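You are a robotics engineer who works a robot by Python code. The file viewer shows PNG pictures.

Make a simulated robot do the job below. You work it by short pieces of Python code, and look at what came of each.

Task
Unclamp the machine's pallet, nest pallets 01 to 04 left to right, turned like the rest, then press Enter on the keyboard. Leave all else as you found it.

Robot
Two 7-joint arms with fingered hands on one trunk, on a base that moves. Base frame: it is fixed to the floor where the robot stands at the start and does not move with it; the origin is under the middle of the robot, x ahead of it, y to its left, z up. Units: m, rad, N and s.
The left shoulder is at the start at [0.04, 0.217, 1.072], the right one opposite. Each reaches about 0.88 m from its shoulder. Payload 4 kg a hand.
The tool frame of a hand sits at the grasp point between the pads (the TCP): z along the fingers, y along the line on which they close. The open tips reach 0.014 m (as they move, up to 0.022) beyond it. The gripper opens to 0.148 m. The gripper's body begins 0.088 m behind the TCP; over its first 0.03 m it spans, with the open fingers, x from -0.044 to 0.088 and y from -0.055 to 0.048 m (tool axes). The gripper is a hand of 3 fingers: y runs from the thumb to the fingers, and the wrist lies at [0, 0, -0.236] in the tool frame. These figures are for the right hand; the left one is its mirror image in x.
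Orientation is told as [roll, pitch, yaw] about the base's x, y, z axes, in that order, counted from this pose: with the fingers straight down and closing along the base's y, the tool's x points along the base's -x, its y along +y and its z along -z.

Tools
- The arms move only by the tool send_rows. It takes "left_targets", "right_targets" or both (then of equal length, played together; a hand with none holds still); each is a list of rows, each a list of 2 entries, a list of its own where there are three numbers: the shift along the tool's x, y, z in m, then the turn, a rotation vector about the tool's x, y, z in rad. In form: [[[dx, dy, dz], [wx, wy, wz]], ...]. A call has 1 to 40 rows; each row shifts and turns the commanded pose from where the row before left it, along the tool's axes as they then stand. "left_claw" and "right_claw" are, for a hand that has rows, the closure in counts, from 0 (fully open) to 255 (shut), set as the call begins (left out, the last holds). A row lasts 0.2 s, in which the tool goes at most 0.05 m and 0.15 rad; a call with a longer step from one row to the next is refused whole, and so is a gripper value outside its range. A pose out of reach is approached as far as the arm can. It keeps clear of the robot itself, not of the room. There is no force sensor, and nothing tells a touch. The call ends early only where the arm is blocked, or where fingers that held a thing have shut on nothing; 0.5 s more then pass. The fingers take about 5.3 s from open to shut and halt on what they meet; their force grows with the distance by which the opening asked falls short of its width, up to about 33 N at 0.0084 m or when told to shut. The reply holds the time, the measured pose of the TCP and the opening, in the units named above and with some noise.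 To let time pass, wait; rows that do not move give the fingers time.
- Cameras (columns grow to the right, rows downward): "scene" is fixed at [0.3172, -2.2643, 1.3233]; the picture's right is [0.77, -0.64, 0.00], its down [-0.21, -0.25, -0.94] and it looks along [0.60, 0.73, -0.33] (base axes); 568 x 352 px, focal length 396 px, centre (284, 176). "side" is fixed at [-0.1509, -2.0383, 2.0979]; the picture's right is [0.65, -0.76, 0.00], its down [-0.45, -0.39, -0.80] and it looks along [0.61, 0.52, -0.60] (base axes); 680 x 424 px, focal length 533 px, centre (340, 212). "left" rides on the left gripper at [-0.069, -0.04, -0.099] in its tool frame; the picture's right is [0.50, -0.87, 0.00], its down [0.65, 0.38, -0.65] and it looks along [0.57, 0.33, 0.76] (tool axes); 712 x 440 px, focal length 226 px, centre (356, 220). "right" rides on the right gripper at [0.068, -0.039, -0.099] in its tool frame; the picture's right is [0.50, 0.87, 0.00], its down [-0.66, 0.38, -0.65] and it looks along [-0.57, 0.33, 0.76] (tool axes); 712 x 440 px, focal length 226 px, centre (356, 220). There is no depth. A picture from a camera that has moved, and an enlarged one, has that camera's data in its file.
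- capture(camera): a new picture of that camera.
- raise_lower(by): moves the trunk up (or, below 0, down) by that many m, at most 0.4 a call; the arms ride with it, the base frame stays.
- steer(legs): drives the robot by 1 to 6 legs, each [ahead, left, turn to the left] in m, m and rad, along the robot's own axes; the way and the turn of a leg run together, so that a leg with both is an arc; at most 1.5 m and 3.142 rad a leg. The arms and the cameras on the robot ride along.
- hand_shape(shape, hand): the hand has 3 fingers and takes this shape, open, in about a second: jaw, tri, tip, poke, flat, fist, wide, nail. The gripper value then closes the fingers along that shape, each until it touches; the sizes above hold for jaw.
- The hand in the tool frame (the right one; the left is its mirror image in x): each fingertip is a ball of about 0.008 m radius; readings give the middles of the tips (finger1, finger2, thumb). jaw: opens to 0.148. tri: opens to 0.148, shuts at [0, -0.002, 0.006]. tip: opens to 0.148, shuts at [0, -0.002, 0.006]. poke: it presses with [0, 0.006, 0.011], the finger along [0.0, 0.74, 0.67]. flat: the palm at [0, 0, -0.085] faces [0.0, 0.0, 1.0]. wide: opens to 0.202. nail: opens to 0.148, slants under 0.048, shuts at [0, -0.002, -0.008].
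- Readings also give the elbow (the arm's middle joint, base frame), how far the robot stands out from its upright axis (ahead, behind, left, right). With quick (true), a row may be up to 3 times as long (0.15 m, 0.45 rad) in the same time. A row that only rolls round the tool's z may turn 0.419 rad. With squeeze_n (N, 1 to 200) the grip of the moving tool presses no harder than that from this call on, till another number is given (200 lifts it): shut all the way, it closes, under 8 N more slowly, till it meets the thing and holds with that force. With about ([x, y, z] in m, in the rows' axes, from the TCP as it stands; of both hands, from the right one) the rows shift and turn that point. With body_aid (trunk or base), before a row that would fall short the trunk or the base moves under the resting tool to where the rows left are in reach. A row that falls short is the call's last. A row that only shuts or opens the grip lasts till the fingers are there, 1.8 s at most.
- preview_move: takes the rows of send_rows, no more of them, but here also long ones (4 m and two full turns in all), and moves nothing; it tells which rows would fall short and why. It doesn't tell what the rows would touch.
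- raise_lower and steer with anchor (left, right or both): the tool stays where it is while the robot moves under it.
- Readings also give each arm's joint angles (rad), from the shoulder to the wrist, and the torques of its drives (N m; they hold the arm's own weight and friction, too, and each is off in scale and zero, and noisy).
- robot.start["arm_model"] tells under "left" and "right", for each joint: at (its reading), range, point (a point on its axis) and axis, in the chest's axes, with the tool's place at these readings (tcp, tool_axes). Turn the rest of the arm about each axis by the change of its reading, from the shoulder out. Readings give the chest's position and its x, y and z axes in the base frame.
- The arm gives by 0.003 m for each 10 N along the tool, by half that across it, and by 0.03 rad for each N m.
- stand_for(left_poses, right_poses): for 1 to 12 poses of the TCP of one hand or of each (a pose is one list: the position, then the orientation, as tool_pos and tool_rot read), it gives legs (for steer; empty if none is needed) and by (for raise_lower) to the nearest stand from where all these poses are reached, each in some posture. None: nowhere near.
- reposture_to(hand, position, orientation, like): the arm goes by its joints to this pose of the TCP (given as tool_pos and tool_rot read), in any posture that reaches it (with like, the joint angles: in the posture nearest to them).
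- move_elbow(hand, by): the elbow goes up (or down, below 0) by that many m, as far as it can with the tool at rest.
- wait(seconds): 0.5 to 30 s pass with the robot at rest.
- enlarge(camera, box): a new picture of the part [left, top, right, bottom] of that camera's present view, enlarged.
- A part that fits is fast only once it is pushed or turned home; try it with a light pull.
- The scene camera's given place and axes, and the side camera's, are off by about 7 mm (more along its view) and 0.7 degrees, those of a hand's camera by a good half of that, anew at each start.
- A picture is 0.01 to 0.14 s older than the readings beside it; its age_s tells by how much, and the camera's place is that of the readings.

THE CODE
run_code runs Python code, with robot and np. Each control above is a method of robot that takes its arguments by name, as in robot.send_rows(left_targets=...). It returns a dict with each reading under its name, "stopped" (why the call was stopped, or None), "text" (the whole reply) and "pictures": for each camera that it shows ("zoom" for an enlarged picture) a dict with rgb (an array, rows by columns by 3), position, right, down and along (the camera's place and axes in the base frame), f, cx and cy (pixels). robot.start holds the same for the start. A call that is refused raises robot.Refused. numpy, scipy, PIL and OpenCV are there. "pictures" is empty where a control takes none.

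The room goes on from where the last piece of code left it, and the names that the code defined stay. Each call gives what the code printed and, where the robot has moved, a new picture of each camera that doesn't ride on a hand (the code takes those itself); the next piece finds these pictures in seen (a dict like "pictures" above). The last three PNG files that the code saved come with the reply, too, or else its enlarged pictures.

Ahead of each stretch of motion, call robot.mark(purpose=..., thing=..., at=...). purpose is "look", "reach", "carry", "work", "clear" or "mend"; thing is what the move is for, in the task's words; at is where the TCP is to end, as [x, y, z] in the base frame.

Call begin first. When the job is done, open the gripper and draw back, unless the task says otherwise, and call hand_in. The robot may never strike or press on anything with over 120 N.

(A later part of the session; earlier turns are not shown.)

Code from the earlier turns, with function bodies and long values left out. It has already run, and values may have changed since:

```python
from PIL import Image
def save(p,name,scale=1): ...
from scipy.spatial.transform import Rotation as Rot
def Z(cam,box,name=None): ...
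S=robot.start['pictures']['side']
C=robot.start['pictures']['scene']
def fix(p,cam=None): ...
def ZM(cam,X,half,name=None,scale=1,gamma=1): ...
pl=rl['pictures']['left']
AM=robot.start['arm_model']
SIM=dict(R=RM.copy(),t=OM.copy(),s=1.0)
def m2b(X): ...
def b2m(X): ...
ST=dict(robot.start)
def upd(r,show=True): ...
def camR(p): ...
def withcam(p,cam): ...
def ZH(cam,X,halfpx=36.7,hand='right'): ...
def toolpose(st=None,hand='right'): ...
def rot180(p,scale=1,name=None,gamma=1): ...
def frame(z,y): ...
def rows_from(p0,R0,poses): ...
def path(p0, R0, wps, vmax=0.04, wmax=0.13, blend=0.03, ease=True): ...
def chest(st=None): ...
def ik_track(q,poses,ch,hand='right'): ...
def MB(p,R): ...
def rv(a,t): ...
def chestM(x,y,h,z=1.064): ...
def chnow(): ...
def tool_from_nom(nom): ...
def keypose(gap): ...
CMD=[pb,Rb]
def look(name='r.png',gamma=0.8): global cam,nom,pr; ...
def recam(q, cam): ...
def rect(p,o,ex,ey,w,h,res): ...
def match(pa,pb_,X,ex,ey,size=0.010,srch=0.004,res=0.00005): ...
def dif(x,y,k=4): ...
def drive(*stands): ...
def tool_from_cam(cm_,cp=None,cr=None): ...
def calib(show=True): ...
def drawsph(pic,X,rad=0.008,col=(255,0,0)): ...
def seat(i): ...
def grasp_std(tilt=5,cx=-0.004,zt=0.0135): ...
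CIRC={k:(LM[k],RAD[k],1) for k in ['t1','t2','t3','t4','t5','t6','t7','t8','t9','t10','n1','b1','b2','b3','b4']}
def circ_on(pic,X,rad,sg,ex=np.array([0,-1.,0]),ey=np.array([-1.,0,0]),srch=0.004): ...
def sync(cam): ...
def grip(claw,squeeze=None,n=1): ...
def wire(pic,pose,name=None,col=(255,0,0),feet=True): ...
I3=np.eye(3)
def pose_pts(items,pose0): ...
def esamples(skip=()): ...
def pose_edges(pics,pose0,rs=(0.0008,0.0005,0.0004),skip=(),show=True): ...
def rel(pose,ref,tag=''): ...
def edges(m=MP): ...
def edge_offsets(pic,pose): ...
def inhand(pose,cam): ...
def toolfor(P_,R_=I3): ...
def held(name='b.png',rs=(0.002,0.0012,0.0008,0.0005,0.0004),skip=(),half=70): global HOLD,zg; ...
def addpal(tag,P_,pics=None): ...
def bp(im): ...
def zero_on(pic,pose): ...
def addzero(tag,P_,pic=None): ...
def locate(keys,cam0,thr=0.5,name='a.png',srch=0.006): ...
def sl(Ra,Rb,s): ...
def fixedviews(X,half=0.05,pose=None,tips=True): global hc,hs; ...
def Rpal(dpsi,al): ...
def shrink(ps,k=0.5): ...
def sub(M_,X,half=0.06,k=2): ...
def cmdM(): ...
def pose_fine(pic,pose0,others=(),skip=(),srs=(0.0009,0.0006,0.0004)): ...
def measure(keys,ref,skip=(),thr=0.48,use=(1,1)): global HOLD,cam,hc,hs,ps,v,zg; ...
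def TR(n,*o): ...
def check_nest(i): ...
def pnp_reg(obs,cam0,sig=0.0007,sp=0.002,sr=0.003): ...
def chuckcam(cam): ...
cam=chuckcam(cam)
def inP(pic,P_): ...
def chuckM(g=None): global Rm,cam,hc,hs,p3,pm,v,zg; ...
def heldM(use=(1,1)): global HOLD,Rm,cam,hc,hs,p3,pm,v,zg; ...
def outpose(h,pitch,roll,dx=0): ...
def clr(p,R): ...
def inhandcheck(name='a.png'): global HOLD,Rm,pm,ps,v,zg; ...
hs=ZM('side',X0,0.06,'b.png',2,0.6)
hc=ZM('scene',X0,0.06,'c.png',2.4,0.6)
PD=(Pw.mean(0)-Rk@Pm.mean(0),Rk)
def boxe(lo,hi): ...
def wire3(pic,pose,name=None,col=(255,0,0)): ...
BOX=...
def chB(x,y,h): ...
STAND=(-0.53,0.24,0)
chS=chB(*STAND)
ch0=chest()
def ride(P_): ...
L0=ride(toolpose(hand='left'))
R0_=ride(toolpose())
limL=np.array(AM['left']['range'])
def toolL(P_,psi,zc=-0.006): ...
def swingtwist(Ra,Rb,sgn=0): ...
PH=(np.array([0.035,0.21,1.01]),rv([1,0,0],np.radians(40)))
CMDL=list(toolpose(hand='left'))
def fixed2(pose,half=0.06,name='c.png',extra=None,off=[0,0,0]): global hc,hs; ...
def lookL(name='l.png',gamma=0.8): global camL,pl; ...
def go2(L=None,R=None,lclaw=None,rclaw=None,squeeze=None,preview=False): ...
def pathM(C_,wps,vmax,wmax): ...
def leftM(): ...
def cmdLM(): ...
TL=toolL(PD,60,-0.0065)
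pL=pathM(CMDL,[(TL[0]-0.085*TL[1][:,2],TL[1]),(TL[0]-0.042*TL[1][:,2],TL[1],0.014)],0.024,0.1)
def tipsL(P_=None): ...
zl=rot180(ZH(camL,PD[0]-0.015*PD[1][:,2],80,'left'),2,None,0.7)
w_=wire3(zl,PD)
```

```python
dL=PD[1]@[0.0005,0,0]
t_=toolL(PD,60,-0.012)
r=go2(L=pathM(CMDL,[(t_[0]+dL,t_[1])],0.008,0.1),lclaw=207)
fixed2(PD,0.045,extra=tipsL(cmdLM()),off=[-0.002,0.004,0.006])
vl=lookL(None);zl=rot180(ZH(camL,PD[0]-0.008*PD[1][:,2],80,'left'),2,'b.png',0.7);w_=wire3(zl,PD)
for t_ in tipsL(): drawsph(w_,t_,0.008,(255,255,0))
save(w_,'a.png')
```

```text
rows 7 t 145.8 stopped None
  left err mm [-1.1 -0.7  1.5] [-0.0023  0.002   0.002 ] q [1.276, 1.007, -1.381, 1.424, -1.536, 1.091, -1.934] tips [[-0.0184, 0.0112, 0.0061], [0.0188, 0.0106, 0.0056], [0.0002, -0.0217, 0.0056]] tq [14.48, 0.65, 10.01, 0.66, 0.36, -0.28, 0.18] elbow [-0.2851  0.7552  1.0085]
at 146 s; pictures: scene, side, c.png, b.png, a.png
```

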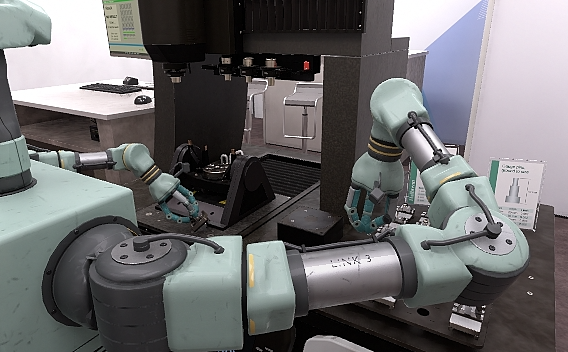

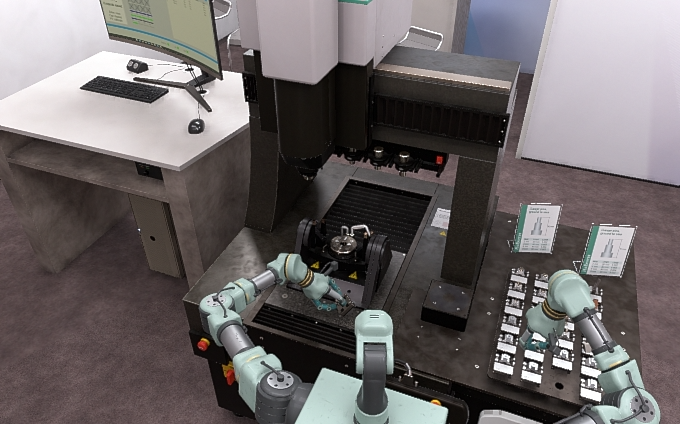

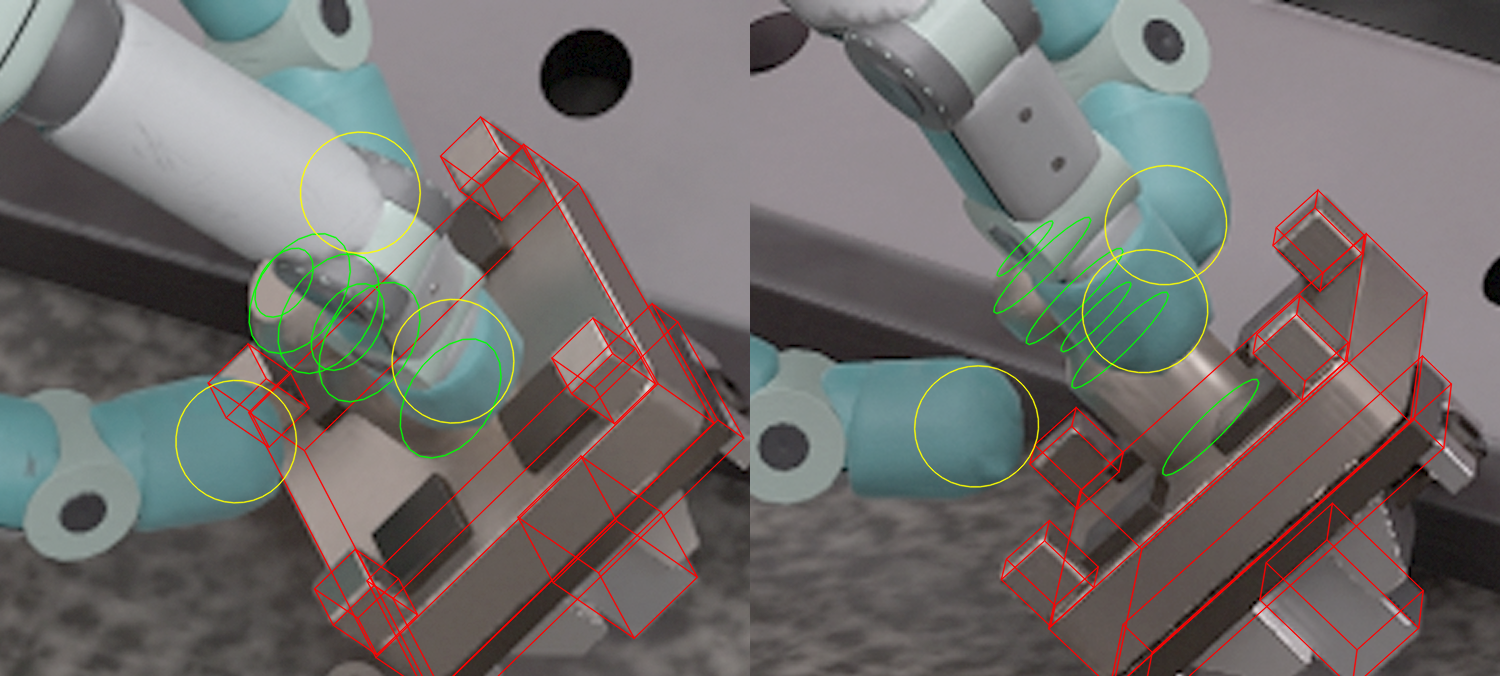

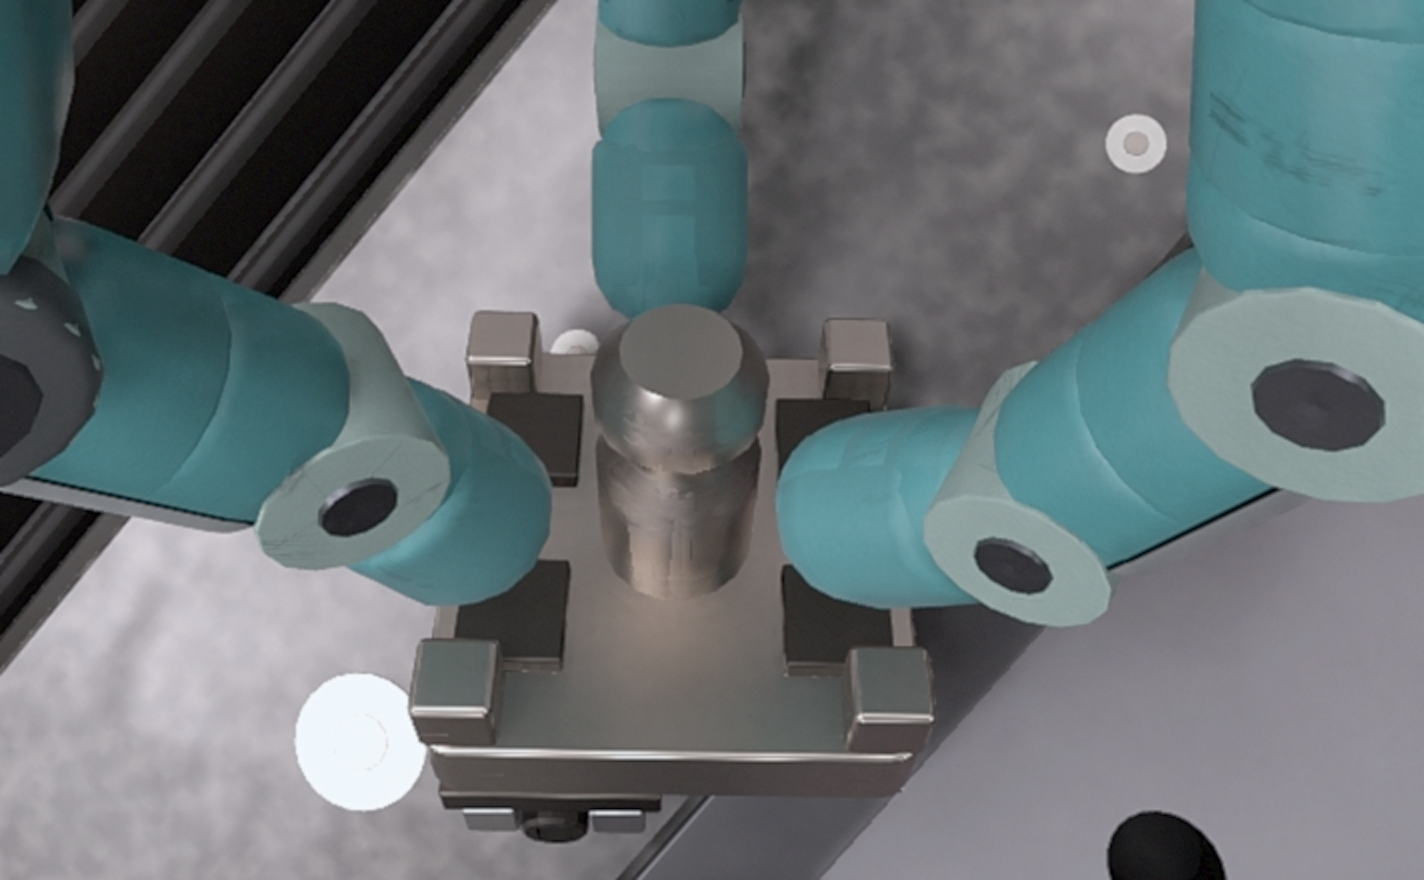

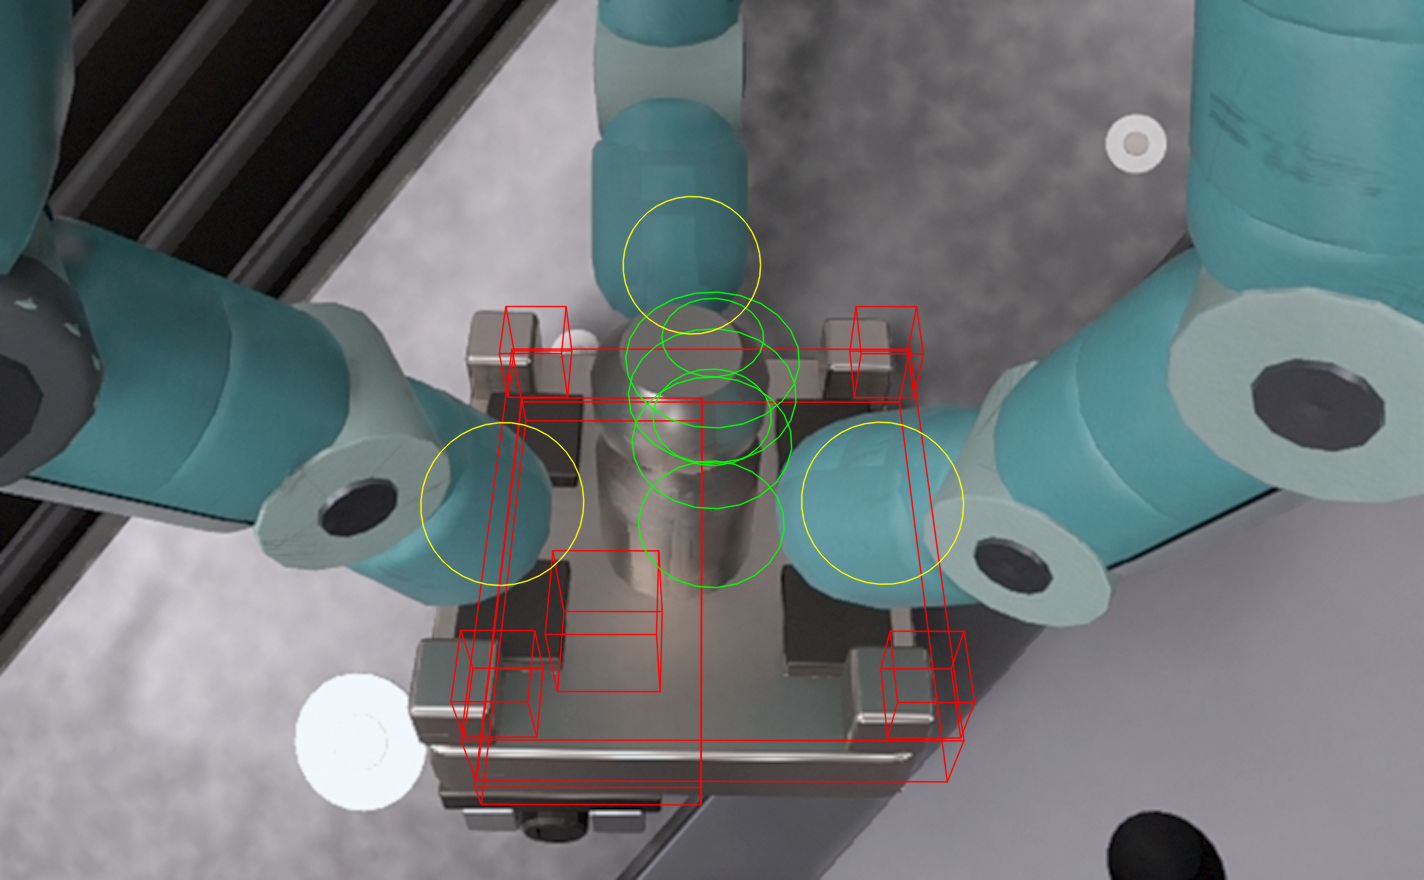

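```python
dL=PD[1]@[-0.0007,-0.0007,0]
t_=toolL(PD,60,-0.0045)
r=go2(L=pathM(CMDL,[(t_[0]+dL,t_[1])],0.004,0.1),lclaw=215,squeeze=30)
r=go2(L=[tuple(CMDL)],lclaw=255,squeeze=30)
fixed2(PD,0.045,extra=tipsL(cmdLM()),off=[-0.002,0.004,0.006])
vl=lookL(None);zl=rot180(ZH(camL,PD[0]-0.0*PD[1][:,2],80,'left'),2,'b.png',0.7)
```

```text
rows 4 t 147.2 stopped None
  left err mm [-1.2 -0.6  1. ] [-0.0023  0.002   0.002 ] q [1.269, 0.99, -1.382, 1.407, -1.536, 1.082, -1.936] tips [[-0.0139, 0.0077, 0.0039], [0.0145, 0.0084, 0.0035], [0.0, -0.0168, 0.0036]] tq [14.23, 1.42, 9.54, 1.46, 0.29, -0.26, 0.2] elbow [-0.2788  0.7521  1.0061]
rows 1 t 148.3 stopped None
  left err mm [-1.7 -1.3  1.2] [-0.0023  0.002   0.002 ] q [1.267, 0.99, -1.382, 1.408, -1.536, 1.08, -1.936] tips [[-0.0122, 0.0069, 0.0031], [0.0124, 0.0063, 0.0031], [0.0, -0.0134, 0.0042]] tq [15.81, 1.89, 11.12, 0.5, 0.34, -0.36, 0.13] elbow [-0.2816  0.7508  1.007 ]
at 148 s; pictures: scene, side, c.png, b.png
```

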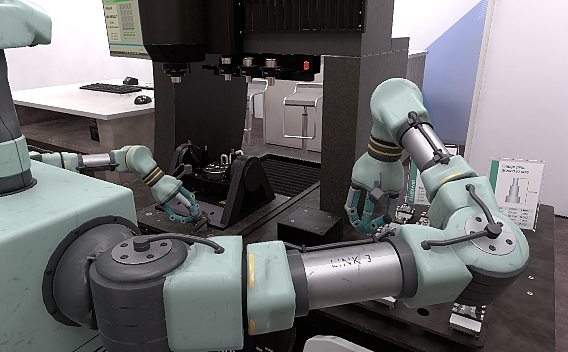

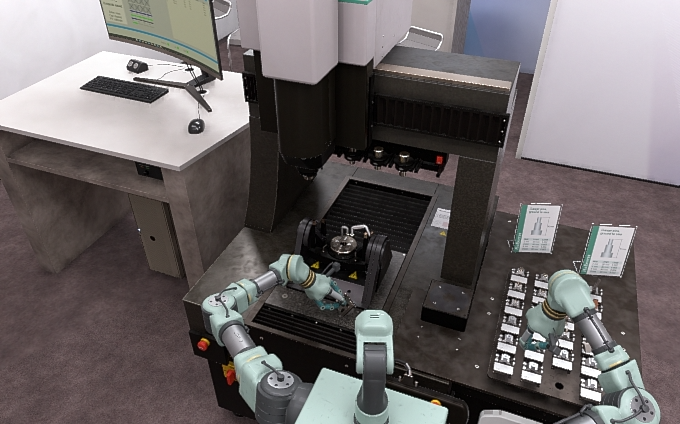

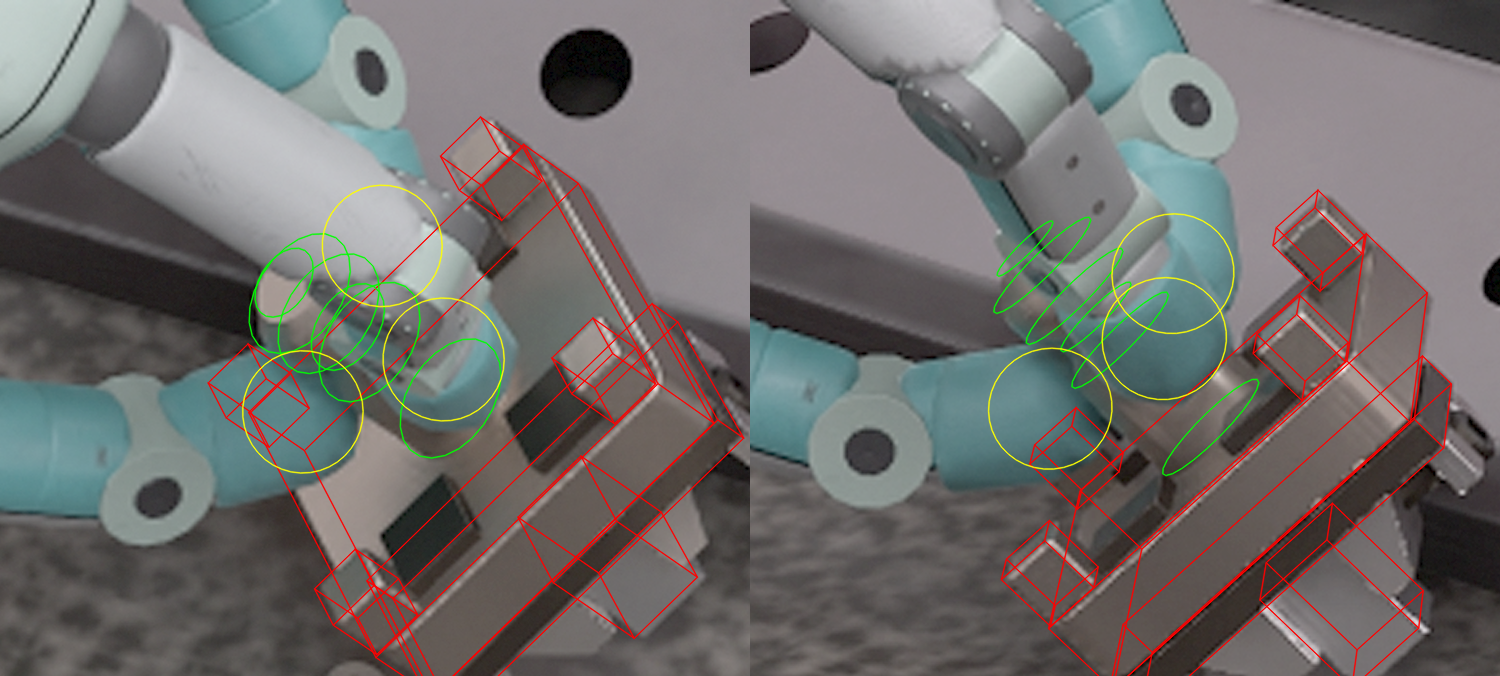

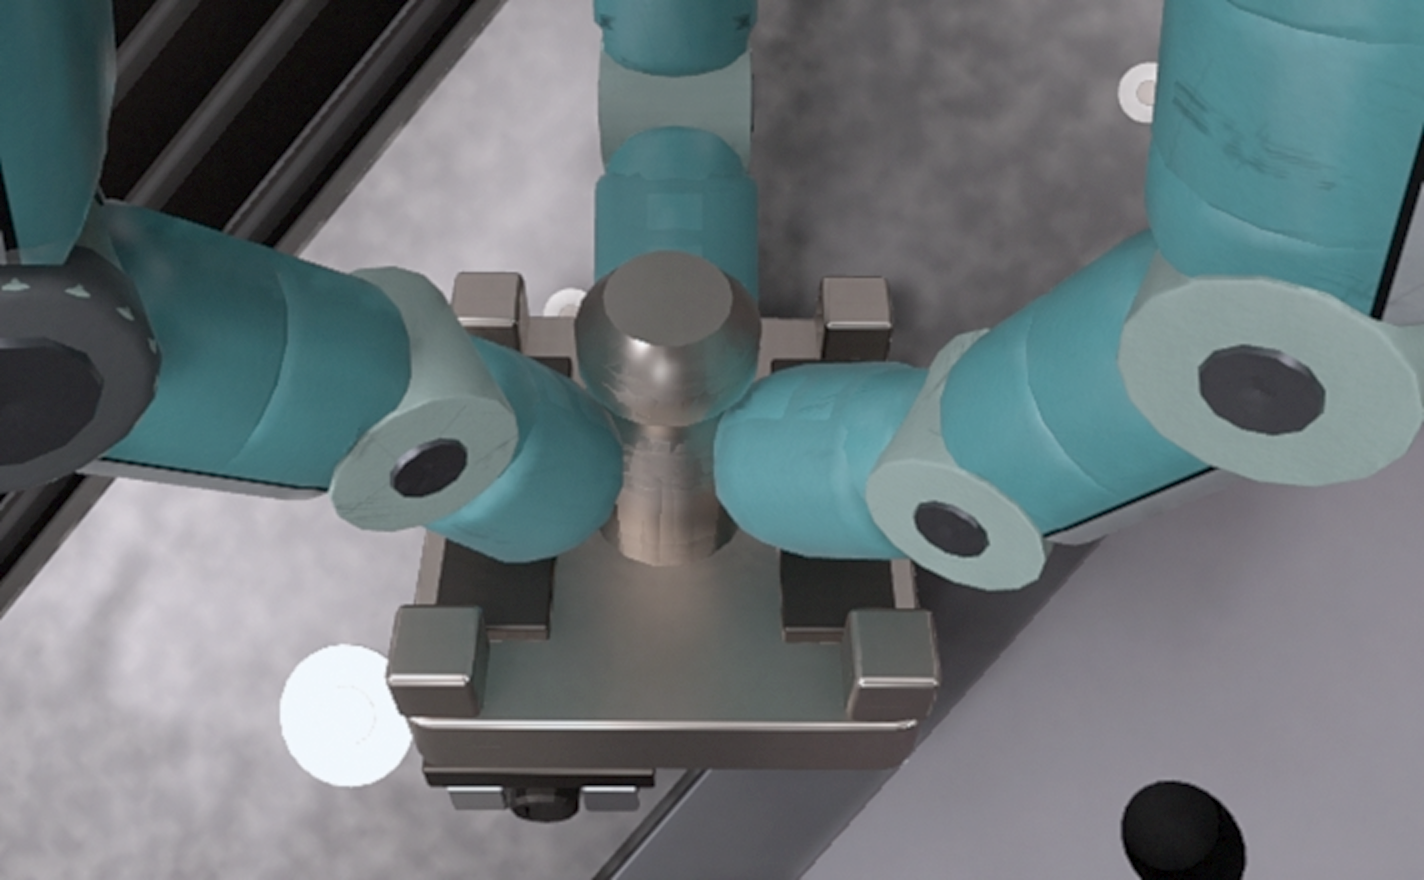

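```python
LB=[356-130,220-85,356+130,220+75]
def lcrop(): return rot180(Z('left',LB),1,None,0.7)
l0=lcrop()
c0_=cmdLM()
PH=(np.array([0.03,0.19,1.06]),rv([1,0,0],np.radians(32)));TH=toolL(PH,60,-0.005)
robot.mark(purpose='mend',thing='pallet 03, fallen on the machine stage',at=m2b(TH[0]).tolist())
r=go2(L=pathM(CMDL,[(c0_[0]+[-0.003,0.002,0.015],c0_[1])],0.004,0.1))
l1=lcrop()
fixed2((PD[0]+[-0.003,0.002,0.015],PD[1]),0.05,off=[-0.002,0.004,-0.006])
l2=lcrop()
Image.fromarray(np.vstack([np.hstack([l0['rgb'],l1['rgb']]),np.hstack([l2['rgb'],np.dstack([l0['rgb'][...,0],l2['rgb'][...,0],l2['rgb'][...,0]])])])).save('a.png')
```

```text
rows 6 t 149.9 stopped None
  left err mm [-1.5 -0.6  1.5] [0.0003 0.0016 0.0025] q [1.297, 1.009, -1.381, 1.438, -1.548, 1.108, -1.915] tips [[-0.0118, 0.0063, 0.0036], [0.0101, 0.0064, 0.0028], [0.0003, -0.014, 0.0026]] tq [17.02, 1.45, 12.95, 1.29, 0.66, -0.42, 0.11] elbow [-0.2847  0.7546  1.0143]
at 150 s; pictures: scene, side, c.png, a.png
```

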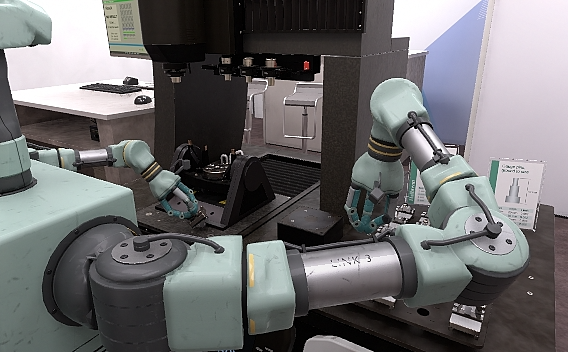

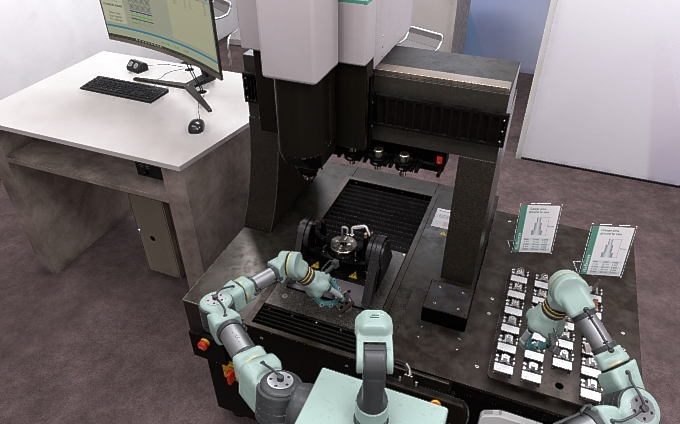

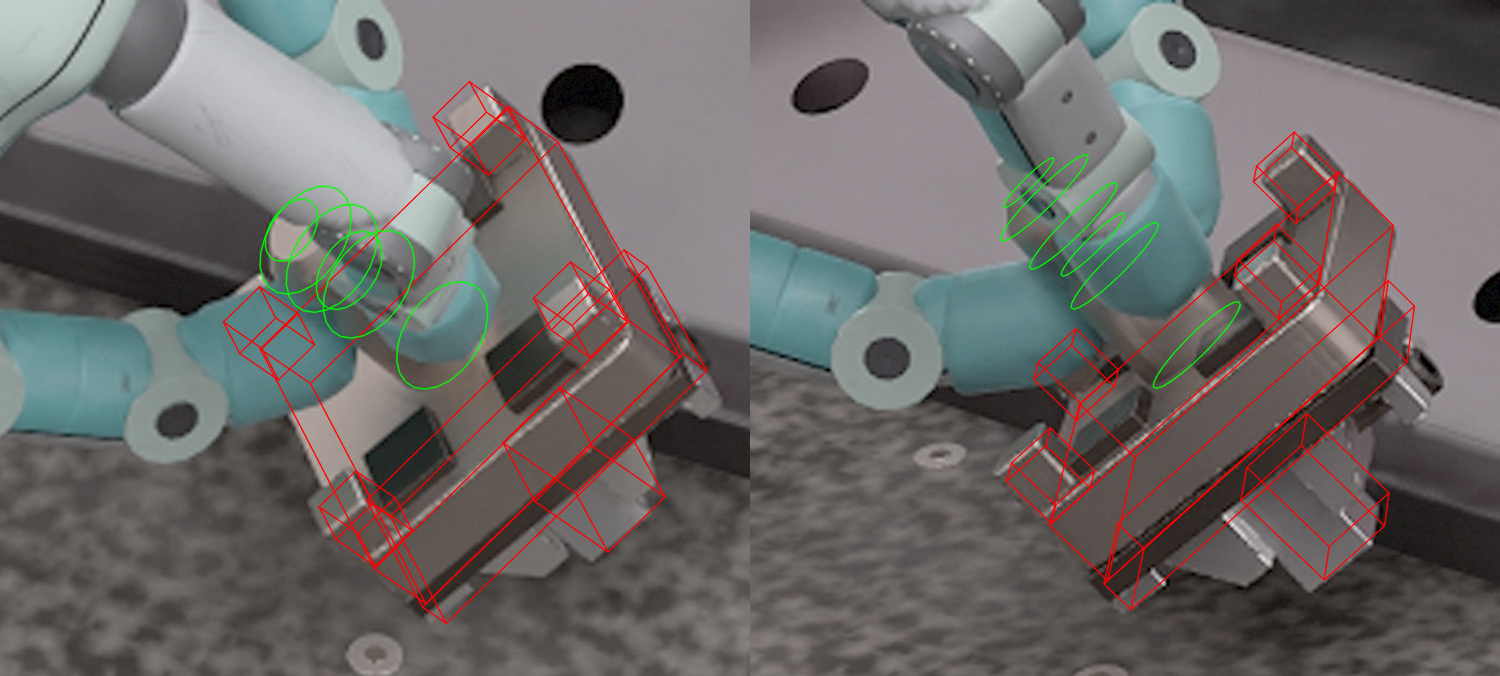

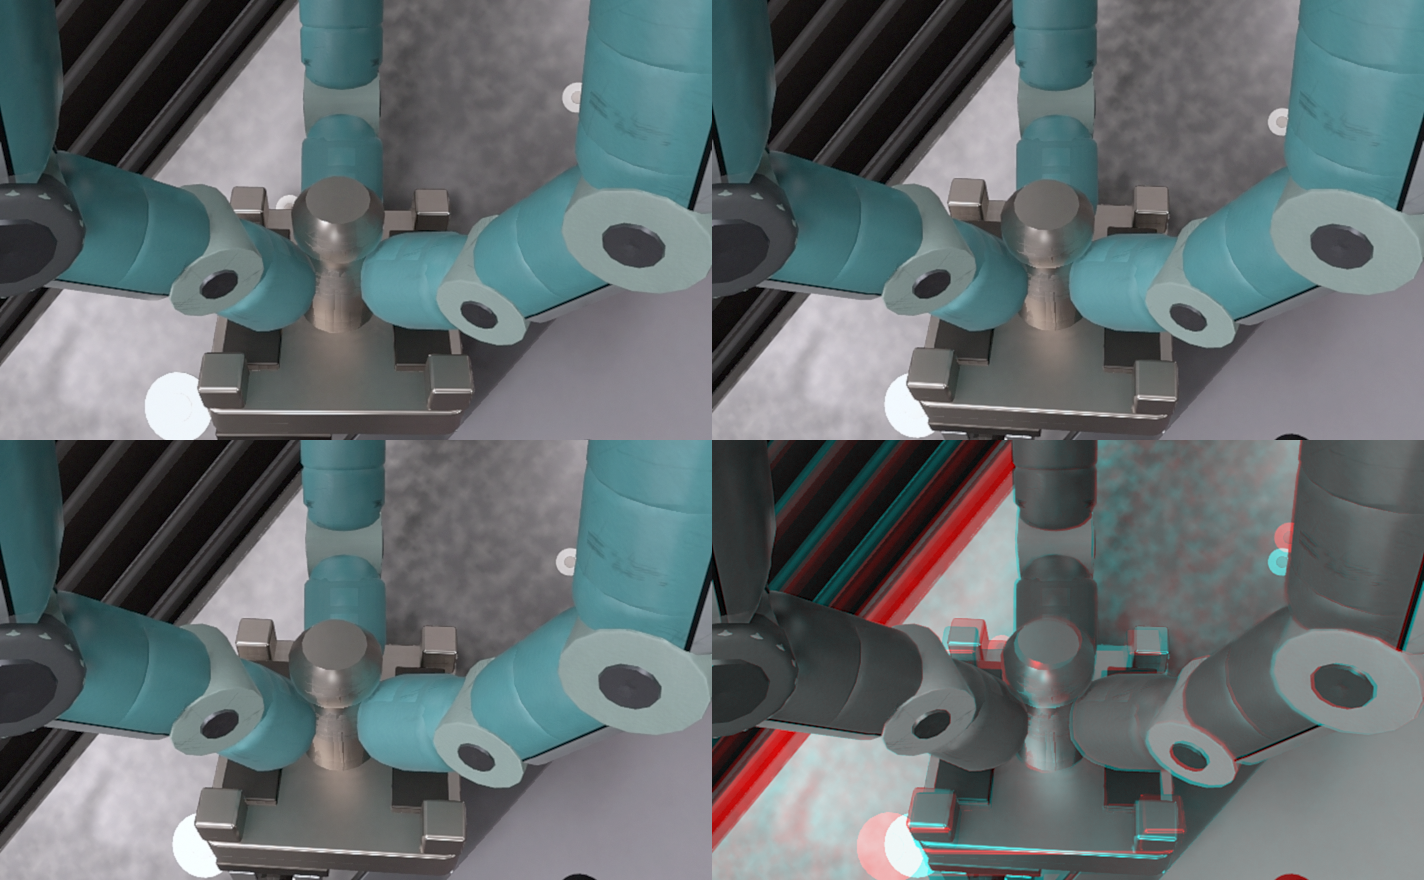

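```python
GP=frame([-np.tan(np.radians(3)),0,-1],[1,0,0])
gpv=np.array([0.0258,-0.0003,0.0331])-0.006*GP[:,2]
print('thumb',(gpv+GP@[0,-0.0268,0.006])*1000,'f',(gpv+GP@[0.0105,0.0061,0.006])*1000)
def toolP(P_,up=0): return P_[0]+P_[1]@(gpv+[0,0,up]),P_[1]@GP
c0_=cmdLM();f_,an,tw=swingtwist(c0_[1],TH[1],-1)
ss_=np.linspace(0,1,11)[1:]
def posL(s): return np.array([c0_[0][0]+(TH[0][0]-c0_[0][0])*min(1,s*2),c0_[0][1]+(TH[0][1]-c0_[0][1])*s**1.4,c0_[0][2]+(TH[0][2]-c0_[0][2])*s**0.8])
pL=pathM(CMDL,[(posL(s),f_(s**1.2,s**0.85)) for s in ss_],0.02,0.125)
cR=cmdM();preR=toolP(PH,0.085)
pR=pathM(CMD,[(cR[0]+[0.02,0.02,0.09],sl(cR[1],preR[1],0.4)),preR],0.0125,0.07)
print(len(pL),len(pR))
go2(L=pL,R=pR,preview=True)
for (q,e_,el),(p_,R_) in list(zip(ik_track(ST['left_joint angles'],pL,chest(),'left'),pL))[::3]: print(b2m(p_).round(3),'wrist',b2m(p_-0.236*R_[:,2]).round(3),'cam',b2m(p_+R_@[-0.069,-0.04,-0.099]).round(3),q.round(2),round(e_,2),el.round(2))
full=pR+path(*pR[-1],[MB(*toolP(PH)),MB(*toolP(PH,0.05)),MB(*toolP((seat(2),I3),0.1)),MB(*toolP((seat(2),I3)))],0.04,0.1)
for (q,e_,el),(p_,R_) in list(zip(ik_track(ST['right_joint angles'],full,chest()),full))[::3]: print(b2m(p_).round(3),q.round(2),round(e_,2),el.round(2))
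go2(R=full[1::2]+[full[-1]],preview=True)
```

```text
thumb [-0.9633 -0.3    34.5026] f [31.8916 10.2    32.7808]
31 27
31 right hand would fall short: row 9, 10, 11, 12, 13, 14, 15, 16, 17, 18, 20, 22, 25 (row 9: joint 5 at its end (1 is at the shoulder); short by 0.006 m and 0.035 rad; another posture of the arm reaches the last pose; with body_aid the robot looks for a place from which the rows are in reach)
left fingertips at the last pose, as now bent (base frame): [[0.85, -1.588, 1.056], [0.855, -1.569, 1.066], [0.872, -1.581, 1.056]]
right fingertips at the last pose, as now bent (base frame): [[0.907, -1.625, 1.169], [0.911, -1.636, 1.162], [0.899, -1.634, 1.166]]
[0.069 0.539 0.809] wrist [-0.013  0.671  0.988] cam [0.081 0.554 0.935] [ 1.29  1.   -1.38  1.41 -1.53  1.11 -1.91] 0.0 [-0.28  0.75  1.01]
[0.063 0.529 0.838] wrist [-0.021  0.677  1.003] cam [0.089 0.572 0.955] [ 1.29  1.03 -1.33  1.45 -1.44  1.11 -1.61] 0.0 [-0.29  0.76  1.01]
[0.055 0.508 0.868] wrist [-0.031  0.68   1.007] cam [0.09  0.585 0.963] [ 1.25  1.05 -1.27  1.49 -1.29  1.06 -1.33] 0.0 [-0.3   0.76  1.01]
[0.047 0.481 0.895] wrist [-0.039  0.675  0.999] cam [0.085 0.586 0.957] [ 1.18  1.06 -1.2   1.53 -1.1   0.98 -1.08] 0.0 [-0.3   0.77  1.  ]
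[0.039 0.448 0.921] wrist [-0.045  0.661  0.982] cam [0.077 0.568 0.941] [ 1.09  1.04 -1.12  1.58 -0.88  0.9  -0.89] 0.0 [-0.31  0.76  0.98]
[0.031 0.411 0.945] wrist [-0.046  0.635  0.959] cam [0.068 0.531 0.92 ] [ 0.99  0.99 -1.05  1.61 -0.65  0.83 -0.75] 0.0 [-0.3   0.75  0.96]
[0.03  0.37  0.969] wrist [-0.036  0.594  0.931] cam [0.064 0.474 0.903] [ 0.91  0.87 -0.97  1.59 -0.45  0.82 -0.65] 0.0 [-0.28  0.72  0.92]
[0.03  0.326 0.992] wrist [-0.022  0.539  0.903] cam [0.058 0.402 0.894] [ 0.86  0.71 -0.92  1.54 -0.29  0.86 -0.58] 0.0 [-0.26  0.68  0.89]
[0.03  0.279 1.015] wrist [-0.004  0.469  0.877] cam [0.05  0.321 0.896] [ 0.84  0.52 -0.9   1.44 -0.17  0.97 -0.53] 0.0 [-0.24  0.62  0.86]
[0.03  0.23  1.036] wrist [0.017 0.385 0.858] cam [0.039 0.236 0.909] [ 0.86  0.3  -0.91  1.26 -0.11  1.18 -0.48] 0.0 [-0.21  0.54  0.85]
[0.03  0.196 1.051] wrist [0.03  0.321 0.85 ] cam [0.03  0.181 0.924] [ 0.9   0.13 -0.92  1.08 -0.11  1.37 -0.44] 0.0 [-0.2   0.48  0.85]
[-0.046 -0.048  0.974] [ 1.56  0.92 -1.09  1.72  2.63 -2.38  0.4 ] 0.0 [-0.25 -0.25  1.08]
[-0.04  -0.041  1.003] [ 1.68  0.89 -1.18  1.6   2.73 -2.39  0.54] 0.0 [-0.24 -0.24  1.1 ]
[-0.033 -0.034  1.035] [ 1.8   0.84 -1.28  1.47  2.84 -2.4   0.7 ] 0.0 [-0.24 -0.23  1.13]
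[-0.024 -0.022  1.065] [ 1.99  0.81 -1.55  1.38  2.86 -2.21  0.68] 0.9 [-0.24 -0.22  1.18]
[-0.009  0.005  1.084] [ 1.93  0.74 -1.42  1.31  2.86 -2.26  0.9 ] 1.74 [-0.22 -0.2   1.17]
[0.006 0.032 1.102] [ 1.88  0.65 -1.29  1.21  2.86 -2.32  1.12] 2.2 [-0.2  -0.17  1.17]
[0.021 0.06  1.121] [ 1.85  0.55 -1.17  1.09  2.86 -2.41  1.33] 2.27 [-0.18 -0.14  1.17]
[0.036 0.088 1.14 ] [ 1.84  0.43 -1.05  0.93  2.86 -2.52  1.54] 1.92 [-0.17 -0.11  1.17]
[0.051 0.115 1.159] [ 1.87  0.29 -0.91  0.69  2.86 -2.68  1.75] 1.07 [-0.16 -0.06  1.19]
[0.056 0.129 1.157] [ 1.88  0.24 -0.87  0.61  2.86 -2.74  1.82] 0.2 [-0.16 -0.04  1.19]
[0.056 0.152 1.115] [ 1.75  0.26 -0.8   0.82  2.73 -2.63  1.84] 0.0 [-0.14 -0.05  1.15]
[0.05  0.066 1.081] [ 1.74  0.43 -0.96  0.92  2.86 -2.71  1.83] 0.0 [-0.16 -0.1   1.14]
[ 0.043 -0.028  1.014] [ 1.65  0.59 -1.03  1.06  2.83 -2.79  1.78] 0.0 [-0.18 -0.16  1.11]
[ 0.035 -0.123  0.947] [ 1.51  0.71 -0.99  1.13  2.67 -2.86  1.67] 0.0 [-0.2  -0.2   1.07]
[ 0.032 -0.165  0.854] [ 1.22  0.71 -0.7   1.18  2.34 -2.86  1.53] 0.0 [-0.21 -0.2   0.99]
23 right hand would fall short: row 5, 6, 7, 8, 9, 10, 11, 12, 13, 14, 15 (row 5: joint 5 at its end (1 is at the shoulder); short by 0.015 m and 0.087 rad; another posture of the arm reaches the last pose; with body_aid the robot looks for a place from which the rows are in reach)
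right fingertips at the last pose, as now bent (base frame): [[0.978, -1.908, 0.817], [0.983, -1.921, 0.817], [0.97, -1.918, 0.818]]
at 150 s; pictures: scene, side
```

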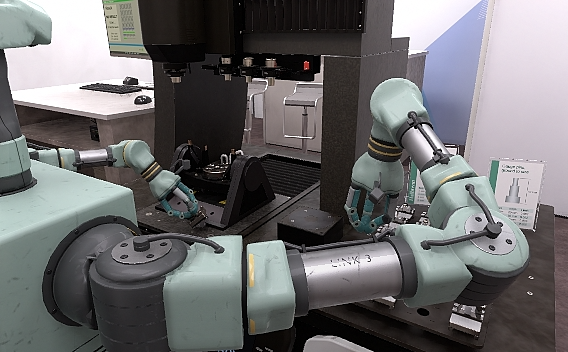

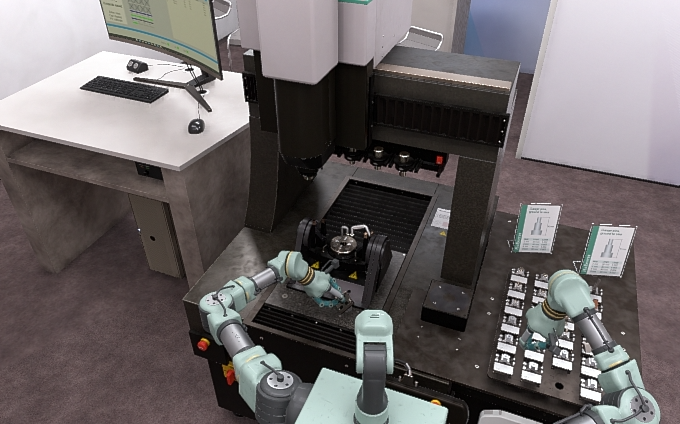

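```python
GP=frame([-np.tan(np.radians(2)),0,-1],[1,0,0])
gpv=np.array([0.0258,-0.0003,0.0334])-0.006*GP[:,2]
for pos,tilt,pitch in [((0.02,0.19,1.02),42,-8),((0.02,0.2,1.0),48,-8),((0.01,0.2,1.03),38,-12),((0.02,0.22,1.01),45,-5),((0.02,0.16,1.01),45,-10)]:
    PHt=(np.array(pos),rv([1,0,0],np.radians(tilt))@rv([0,1,0],np.radians(pitch)));preR=toolP(PHt,0.075);THt=toolL(PHt,60,-0.006)
    pR=pathM(CMD,[(cR[0]+[0.03,0.03,0.02],sl(cR[1],preR[1],0.5)),preR],0.03,0.14)
    full=pR+path(*pR[-1],[MB(*toolP(PHt)),MB(*toolP(PHt,0.05)),MB(*toolP((seat(2)+[0,0.2,0.17],sl(PHt[1],I3,0.6)))),MB(*toolP((seat(2),I3),0.1)),MB(*toolP((seat(2),rv([0,1,0],0.04))))],0.045,0.14)
    W=THt[0]-0.236*THt[1][:,2];print(pos,tilt,pitch,'L wrist',W.round(3),np.linalg.norm(W-[-0.5,0.456,1.068]).round(3))
    print(len(full),robot.preview_move(right_targets=rows_from(*CMD,full))['text'].split('\n')[0])
    o=ik_track(ST['right_joint angles'],full,chest());Q=np.array([x[0] for x in o]);print(Q.min(0).round(2),Q.max(0).round(2),round(max(x[1] for x in o),2))
```

```text
(0.02, 0.19, 1.02) 42 -8 L wrist [0.055 0.354 0.837] 0.609
29 every row is in reach
[ 1.49  0.63 -1.5   1.14  2.21 -2.37  0.4 ] [ 1.8   0.92 -1.08  1.71  2.71 -1.68  1.41] 0.0
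(0.02, 0.2, 1.0) 48 -8 L wrist [0.055 0.383 0.836] 0.606
30 every row is in reach
[ 1.49  0.67 -1.5   1.14  2.21 -2.37  0.4 ] [ 1.76  0.92 -1.08  1.71  2.73 -1.55  1.37] 0.0
(0.01, 0.2, 1.03) 38 -12 L wrist [0.062 0.349 0.839] 0.616
30 every row is in reach
[ 1.48  0.63 -1.48  1.14  2.21 -2.37  0.4 ] [ 1.85  0.92 -1.08  1.71  2.64 -1.67  1.55] 0.0
(0.02, 0.22, 1.01) 45 -5 L wrist [0.042 0.395 0.835] 0.593
29 every row is in reach
[ 1.5   0.58 -1.52  1.14  2.22 -2.37  0.4 ] [ 1.78  0.92 -1.08  1.71  2.75 -1.63  1.37] 0.0
(0.02, 0.16, 1.01) 45 -10 L wrist [0.063 0.333 0.837] 0.621
28 every row is in reach
[ 1.49  0.73 -1.49  1.14  2.21 -2.37  0.4 ] [ 1.76  0.92 -1.08  1.71  2.7  -1.63  1.4 ] 0.0
at 150 s; pictures: scene, side
```

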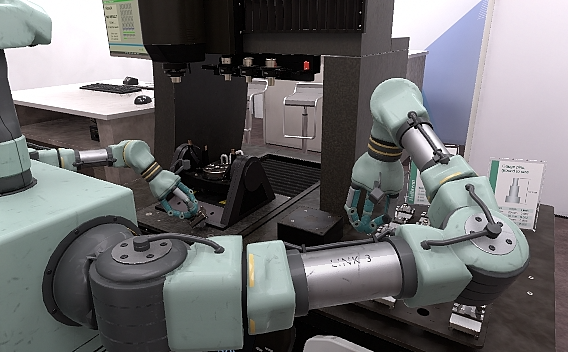

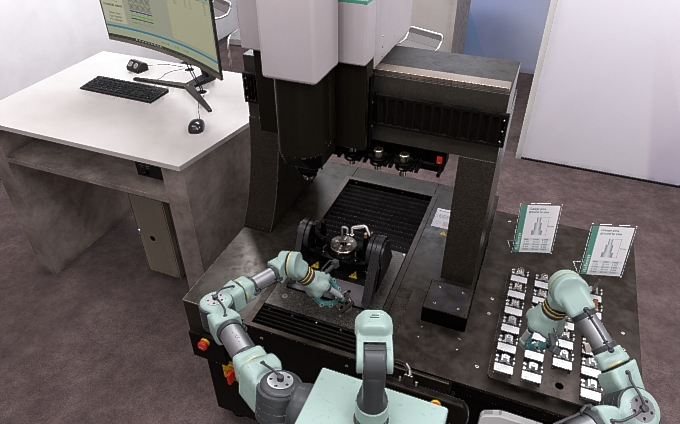

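```python
best=None
for pos,tilt,pitch in [((0.005,0.21,1.055),25,-14),((0.005,0.2,1.048),30,-13),((0.008,0.2,1.04),34,-12)]:
    PHt=(np.array(pos),rv([1,0,0],np.radians(tilt))@rv([0,1,0],np.radians(pitch)));preR=toolP(PHt,0.07);THt=toolL(PHt,60,-0.006)
    pR=pathM(CMD,[(cR[0]+[0.03,0.03,0.02],sl(cR[1],preR[1],0.6)),preR],0.03,0.14)
    full=pR+path(*pR[-1],[MB(*toolP(PHt)),MB(*toolP(PHt,0.05)),MB(*toolP((seat(2)+[0,0.2,0.17],sl(PHt[1],I3,0.6)))),MB(*toolP((seat(2),I3),0.1)),MB(*toolP((seat(2),rv([0,1,0],0.04))))],0.045,0.14)
    W=THt[0]-0.236*THt[1][:,2];print(pos,tilt,pitch,'L wrist',W.round(3),np.linalg.norm(W-[-0.5,0.456,1.068]).round(3))
    tx=robot.preview_move(right_targets=rows_from(*CMD,full))['text'].split('\n')[0];print(tx)
    o=ik_track(ST['right_joint angles'],full,chest());Q=np.array([x[0] for x in o]);print(Q.min(0).round(2),Q.max(0).round(2),round(max(x[1] for x in o),2))
    if best is None and tx.startswith('every'): best=PHt
PH=best;TH=toolL(PH,60,-0.006);preR=toolP(PH,0.07)
f_,an,tw=swingtwist(c0_[1],TH[1],-1)
pL=pathM(CMDL,[(posL(s),f_(s**1.2,s**0.85)) for s in ss_],0.02,0.125)
pR=pathM(CMD,[(cR[0]+[0.03,0.03,0.02],sl(cR[1],preR[1],0.6)),preR],0.016,0.075)
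go2(L=pL,R=pR,preview=True);print(len(pL),len(pR))
for (q,e_,el),(p_,R_) in list(zip(ik_track(ST['left_joint angles'],pL,chest(),'left'),pL))[::3]: print(b2m(p_).round(3),'wrist',b2m(p_-0.236*R_[:,2]).round(3),'cam',b2m(p_+R_@[-0.069,-0.04,-0.099]).round(3),q.round(2),round(e_,2),el.round(2))
```

```text
(0.005, 0.21, 1.055) 25 -14 L wrist [0.065 0.312 0.837] 0.627
every row is in reach
[ 1.47  0.48 -1.48  1.14  2.2  -2.37  0.41] [ 2.03  0.92 -1.08  1.72  2.61 -1.87  1.71] 0.0
(0.005, 0.2, 1.048) 30 -13 L wrist [0.061 0.321 0.839] 0.621
every row is in reach
[ 1.47  0.55 -1.47  1.14  2.2  -2.37  0.41] [ 1.97  0.92 -1.08  1.72  2.62 -1.81  1.65] 0.0
(0.008, 0.2, 1.04) 34 -12 L wrist [0.06  0.336 0.839] 0.617
every row is in reach
[ 1.48  0.58 -1.48  1.14  2.2  -2.37  0.4 ] [ 1.91  0.92 -1.08  1.72  2.62 -1.75  1.6 ] 0.0
30 every row is in reach
left fingertips at the last pose, as now bent (base frame): [[0.823, -1.577, 1.048], [0.827, -1.557, 1.059], [0.845, -1.571, 1.053]]
right fingertips at the last pose, as now bent (base frame): [[0.846, -1.606, 1.16], [0.85, -1.618, 1.154], [0.838, -1.615, 1.155]]
30 29
[0.068 0.539 0.809] wrist [-0.013  0.671  0.988] cam [0.081 0.554 0.935] [ 1.29  1.   -1.38  1.41 -1.53  1.11 -1.91] 0.0 [-0.28  0.75  1.01]
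[0.058 0.528 0.84 ] wrist [-0.02   0.681  1.003] cam [0.086 0.572 0.956] [ 1.28  1.03 -1.33  1.43 -1.41  1.14 -1.67] 0.0 [-0.29  0.76  1.01]
[0.045 0.506 0.87 ] wrist [-0.027  0.689  1.003] cam [0.086 0.584 0.963] [ 1.24  1.05 -1.26  1.45 -1.22  1.14 -1.46] 0.0 [-0.3   0.76  1.01]
[0.032 0.478 0.898] wrist [-0.03   0.687  0.99 ] cam [0.082 0.581 0.954] [ 1.17  1.04 -1.19  1.46 -1.01  1.14 -1.29] 0.0 [-0.3   0.76  0.99]
[0.018 0.445 0.924] wrist [-0.03   0.673  0.967] cam [0.076 0.558 0.936] [ 1.09  1.01 -1.13  1.47 -0.78  1.14 -1.15] 0.0 [-0.3   0.75  0.98]
[0.008 0.408 0.948] wrist [-0.022  0.642  0.938] cam [0.069 0.515 0.915] [ 1.01  0.93 -1.08  1.46 -0.58  1.17 -1.04] 0.0 [-0.29  0.74  0.95]
[0.008 0.367 0.972] wrist [-0.002  0.595  0.906] cam [0.069 0.453 0.899] [ 0.97  0.79 -1.06  1.39 -0.42  1.25 -0.95] 0.0 [-0.26  0.7   0.92]
[0.008 0.324 0.994] wrist [0.02  0.529 0.876] cam [0.064 0.377 0.892] [ 0.96  0.62 -1.06  1.29 -0.31  1.38 -0.87] 0.0 [-0.23  0.65  0.9 ]
[0.008 0.279 1.016] wrist [0.041 0.446 0.852] cam [0.053 0.294 0.898] [ 0.96  0.4  -1.06  1.13 -0.24  1.57 -0.8 ] 0.0 [-0.2   0.58  0.88]
[0.008 0.231 1.037] wrist [0.061 0.347 0.838] cam [0.038 0.21  0.915] [ 1.01  0.14 -1.08  0.86 -0.26  1.88 -0.75] 0.0 [-0.18  0.49  0.88]
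at 150 s; pictures: scene, side
```

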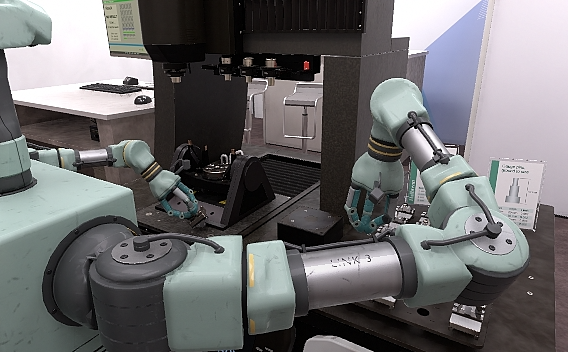

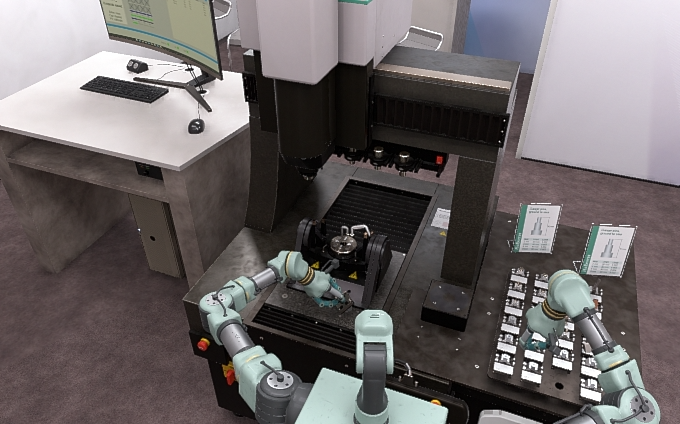

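```python
robot.mark(purpose='mend',thing='pallet 03, turned upright for the right hand',at=m2b(TH[0]).tolist())
r=go2(L=pL,R=pR,rclaw=168,squeeze=30)
l3=lcrop()
v=look();zg=rot180(ZH(cam,PH[0]+PH[1]@[0,0,0.02],62),2,'b.png',0.7)
fixed2(PH,0.07,off=[0,0,0.0])
```

```text
rows 30 t 156.2 stopped stopped in row 30 (left hand): the held thing left the tool; the commanded pose is now the measured one
  left err mm [-0.1 -3.2  1.2] [ 0.0003  0.001  -0.0004] q [1.009, 0.049, -1.037, 0.796, -0.297, 1.96, -0.709] tips [[-0.007, 0.0048, 0.006], [0.01, 0.0034, 0.0057], [0.0004, -0.0069, 0.0054]] tq [18.58, -2.32, 5.08, 3.51, 0.5, 0.2, 0.2] elbow [-0.1775  0.451   0.8805]
  right err mm [ 0.  -1.2  0.1] [0.002  0.0001 0.002 ] q [2.037, 0.503, -1.332, 1.386, 2.595, -1.946, 1.719] tips [[0.0284, 0.0162, 0.0061], [-0.0295, 0.0161, 0.0063], [0.0001, -0.0329, 0.0062]] tq [16.34, -1.67, 5.52, -1.78, 0.08, 0.3, 0.01] elbow [-0.1992 -0.1252  1.2241]
t: 156.2
left_tool_pos: [0.8337, -1.5679, 1.0508]
left_tool_rot: [3.116, 0.495, -1.827]
left_finger_gap: 0.0001
left_shape: jaw
left_fingertips: [[-0.007, 0.0048, 0.006], [0.01, 0.0034, 0.0057], [0.0004, -0.0069, 0.0054]]
left_joint angles: [1.009, 0.049, -1.037, 0.796, -0.297, 1.96, -0.709]
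left_joint torques: [18.58, -2.32, 5.08, 3.51, 0.5, 0.2, 0.2]
left_elbow: [0.5819, -1.4019, 0.8862]
right_tool_pos: [0.8463, -1.617, 1.1617]
right_tool_rot: [0.209, 0.438, -1.24]
right_finger_gap: 0.0511
right_shape: jaw
right_fingertips: [[0.0284, 0.0162, 0.0061], [-0.0295, 0.0161, 0.0063], [0.0001, -0.0329, 0.0062]]
right_joint angles: [2.037, 0.503, -1.332, 1.386, 2.595, -1.946, 1.719]
right_joint torques: [16.34, -1.67, 5.52, -1.78, 0.08, 0.3, 0.01]
right_elbow: [0.747, -1.9523, 1.2289]
left joints allow a turn about the tool's z of: [2.618, -4.538]
right joints allow a turn about the tool's z of: [1.745, -5.411]
trunk travel left (down, up): [-0.242, 0.264]
robot x, y, heading: [0.3123, -1.7175, 0.329]
stands out: [0.659, 0.276, 0.289, 0.444]
chest position: [0.3162, -1.7149, 1.0717]
chest axes: [[0.9454, 0.326, -0.0051], [-0.326, 0.9454, 0.0011], [0.0051, 0.0006, 1.0]]
stopped in row 30 (left hand): the held thing left the tool; the commanded pose is now the measured one
nom-cmd mm [0.3 1.9 0.9] [ 0.0005 -0.0035 -0.0018]
at 157 s; pictures: scene, side, r.png, b.png, c.png
```

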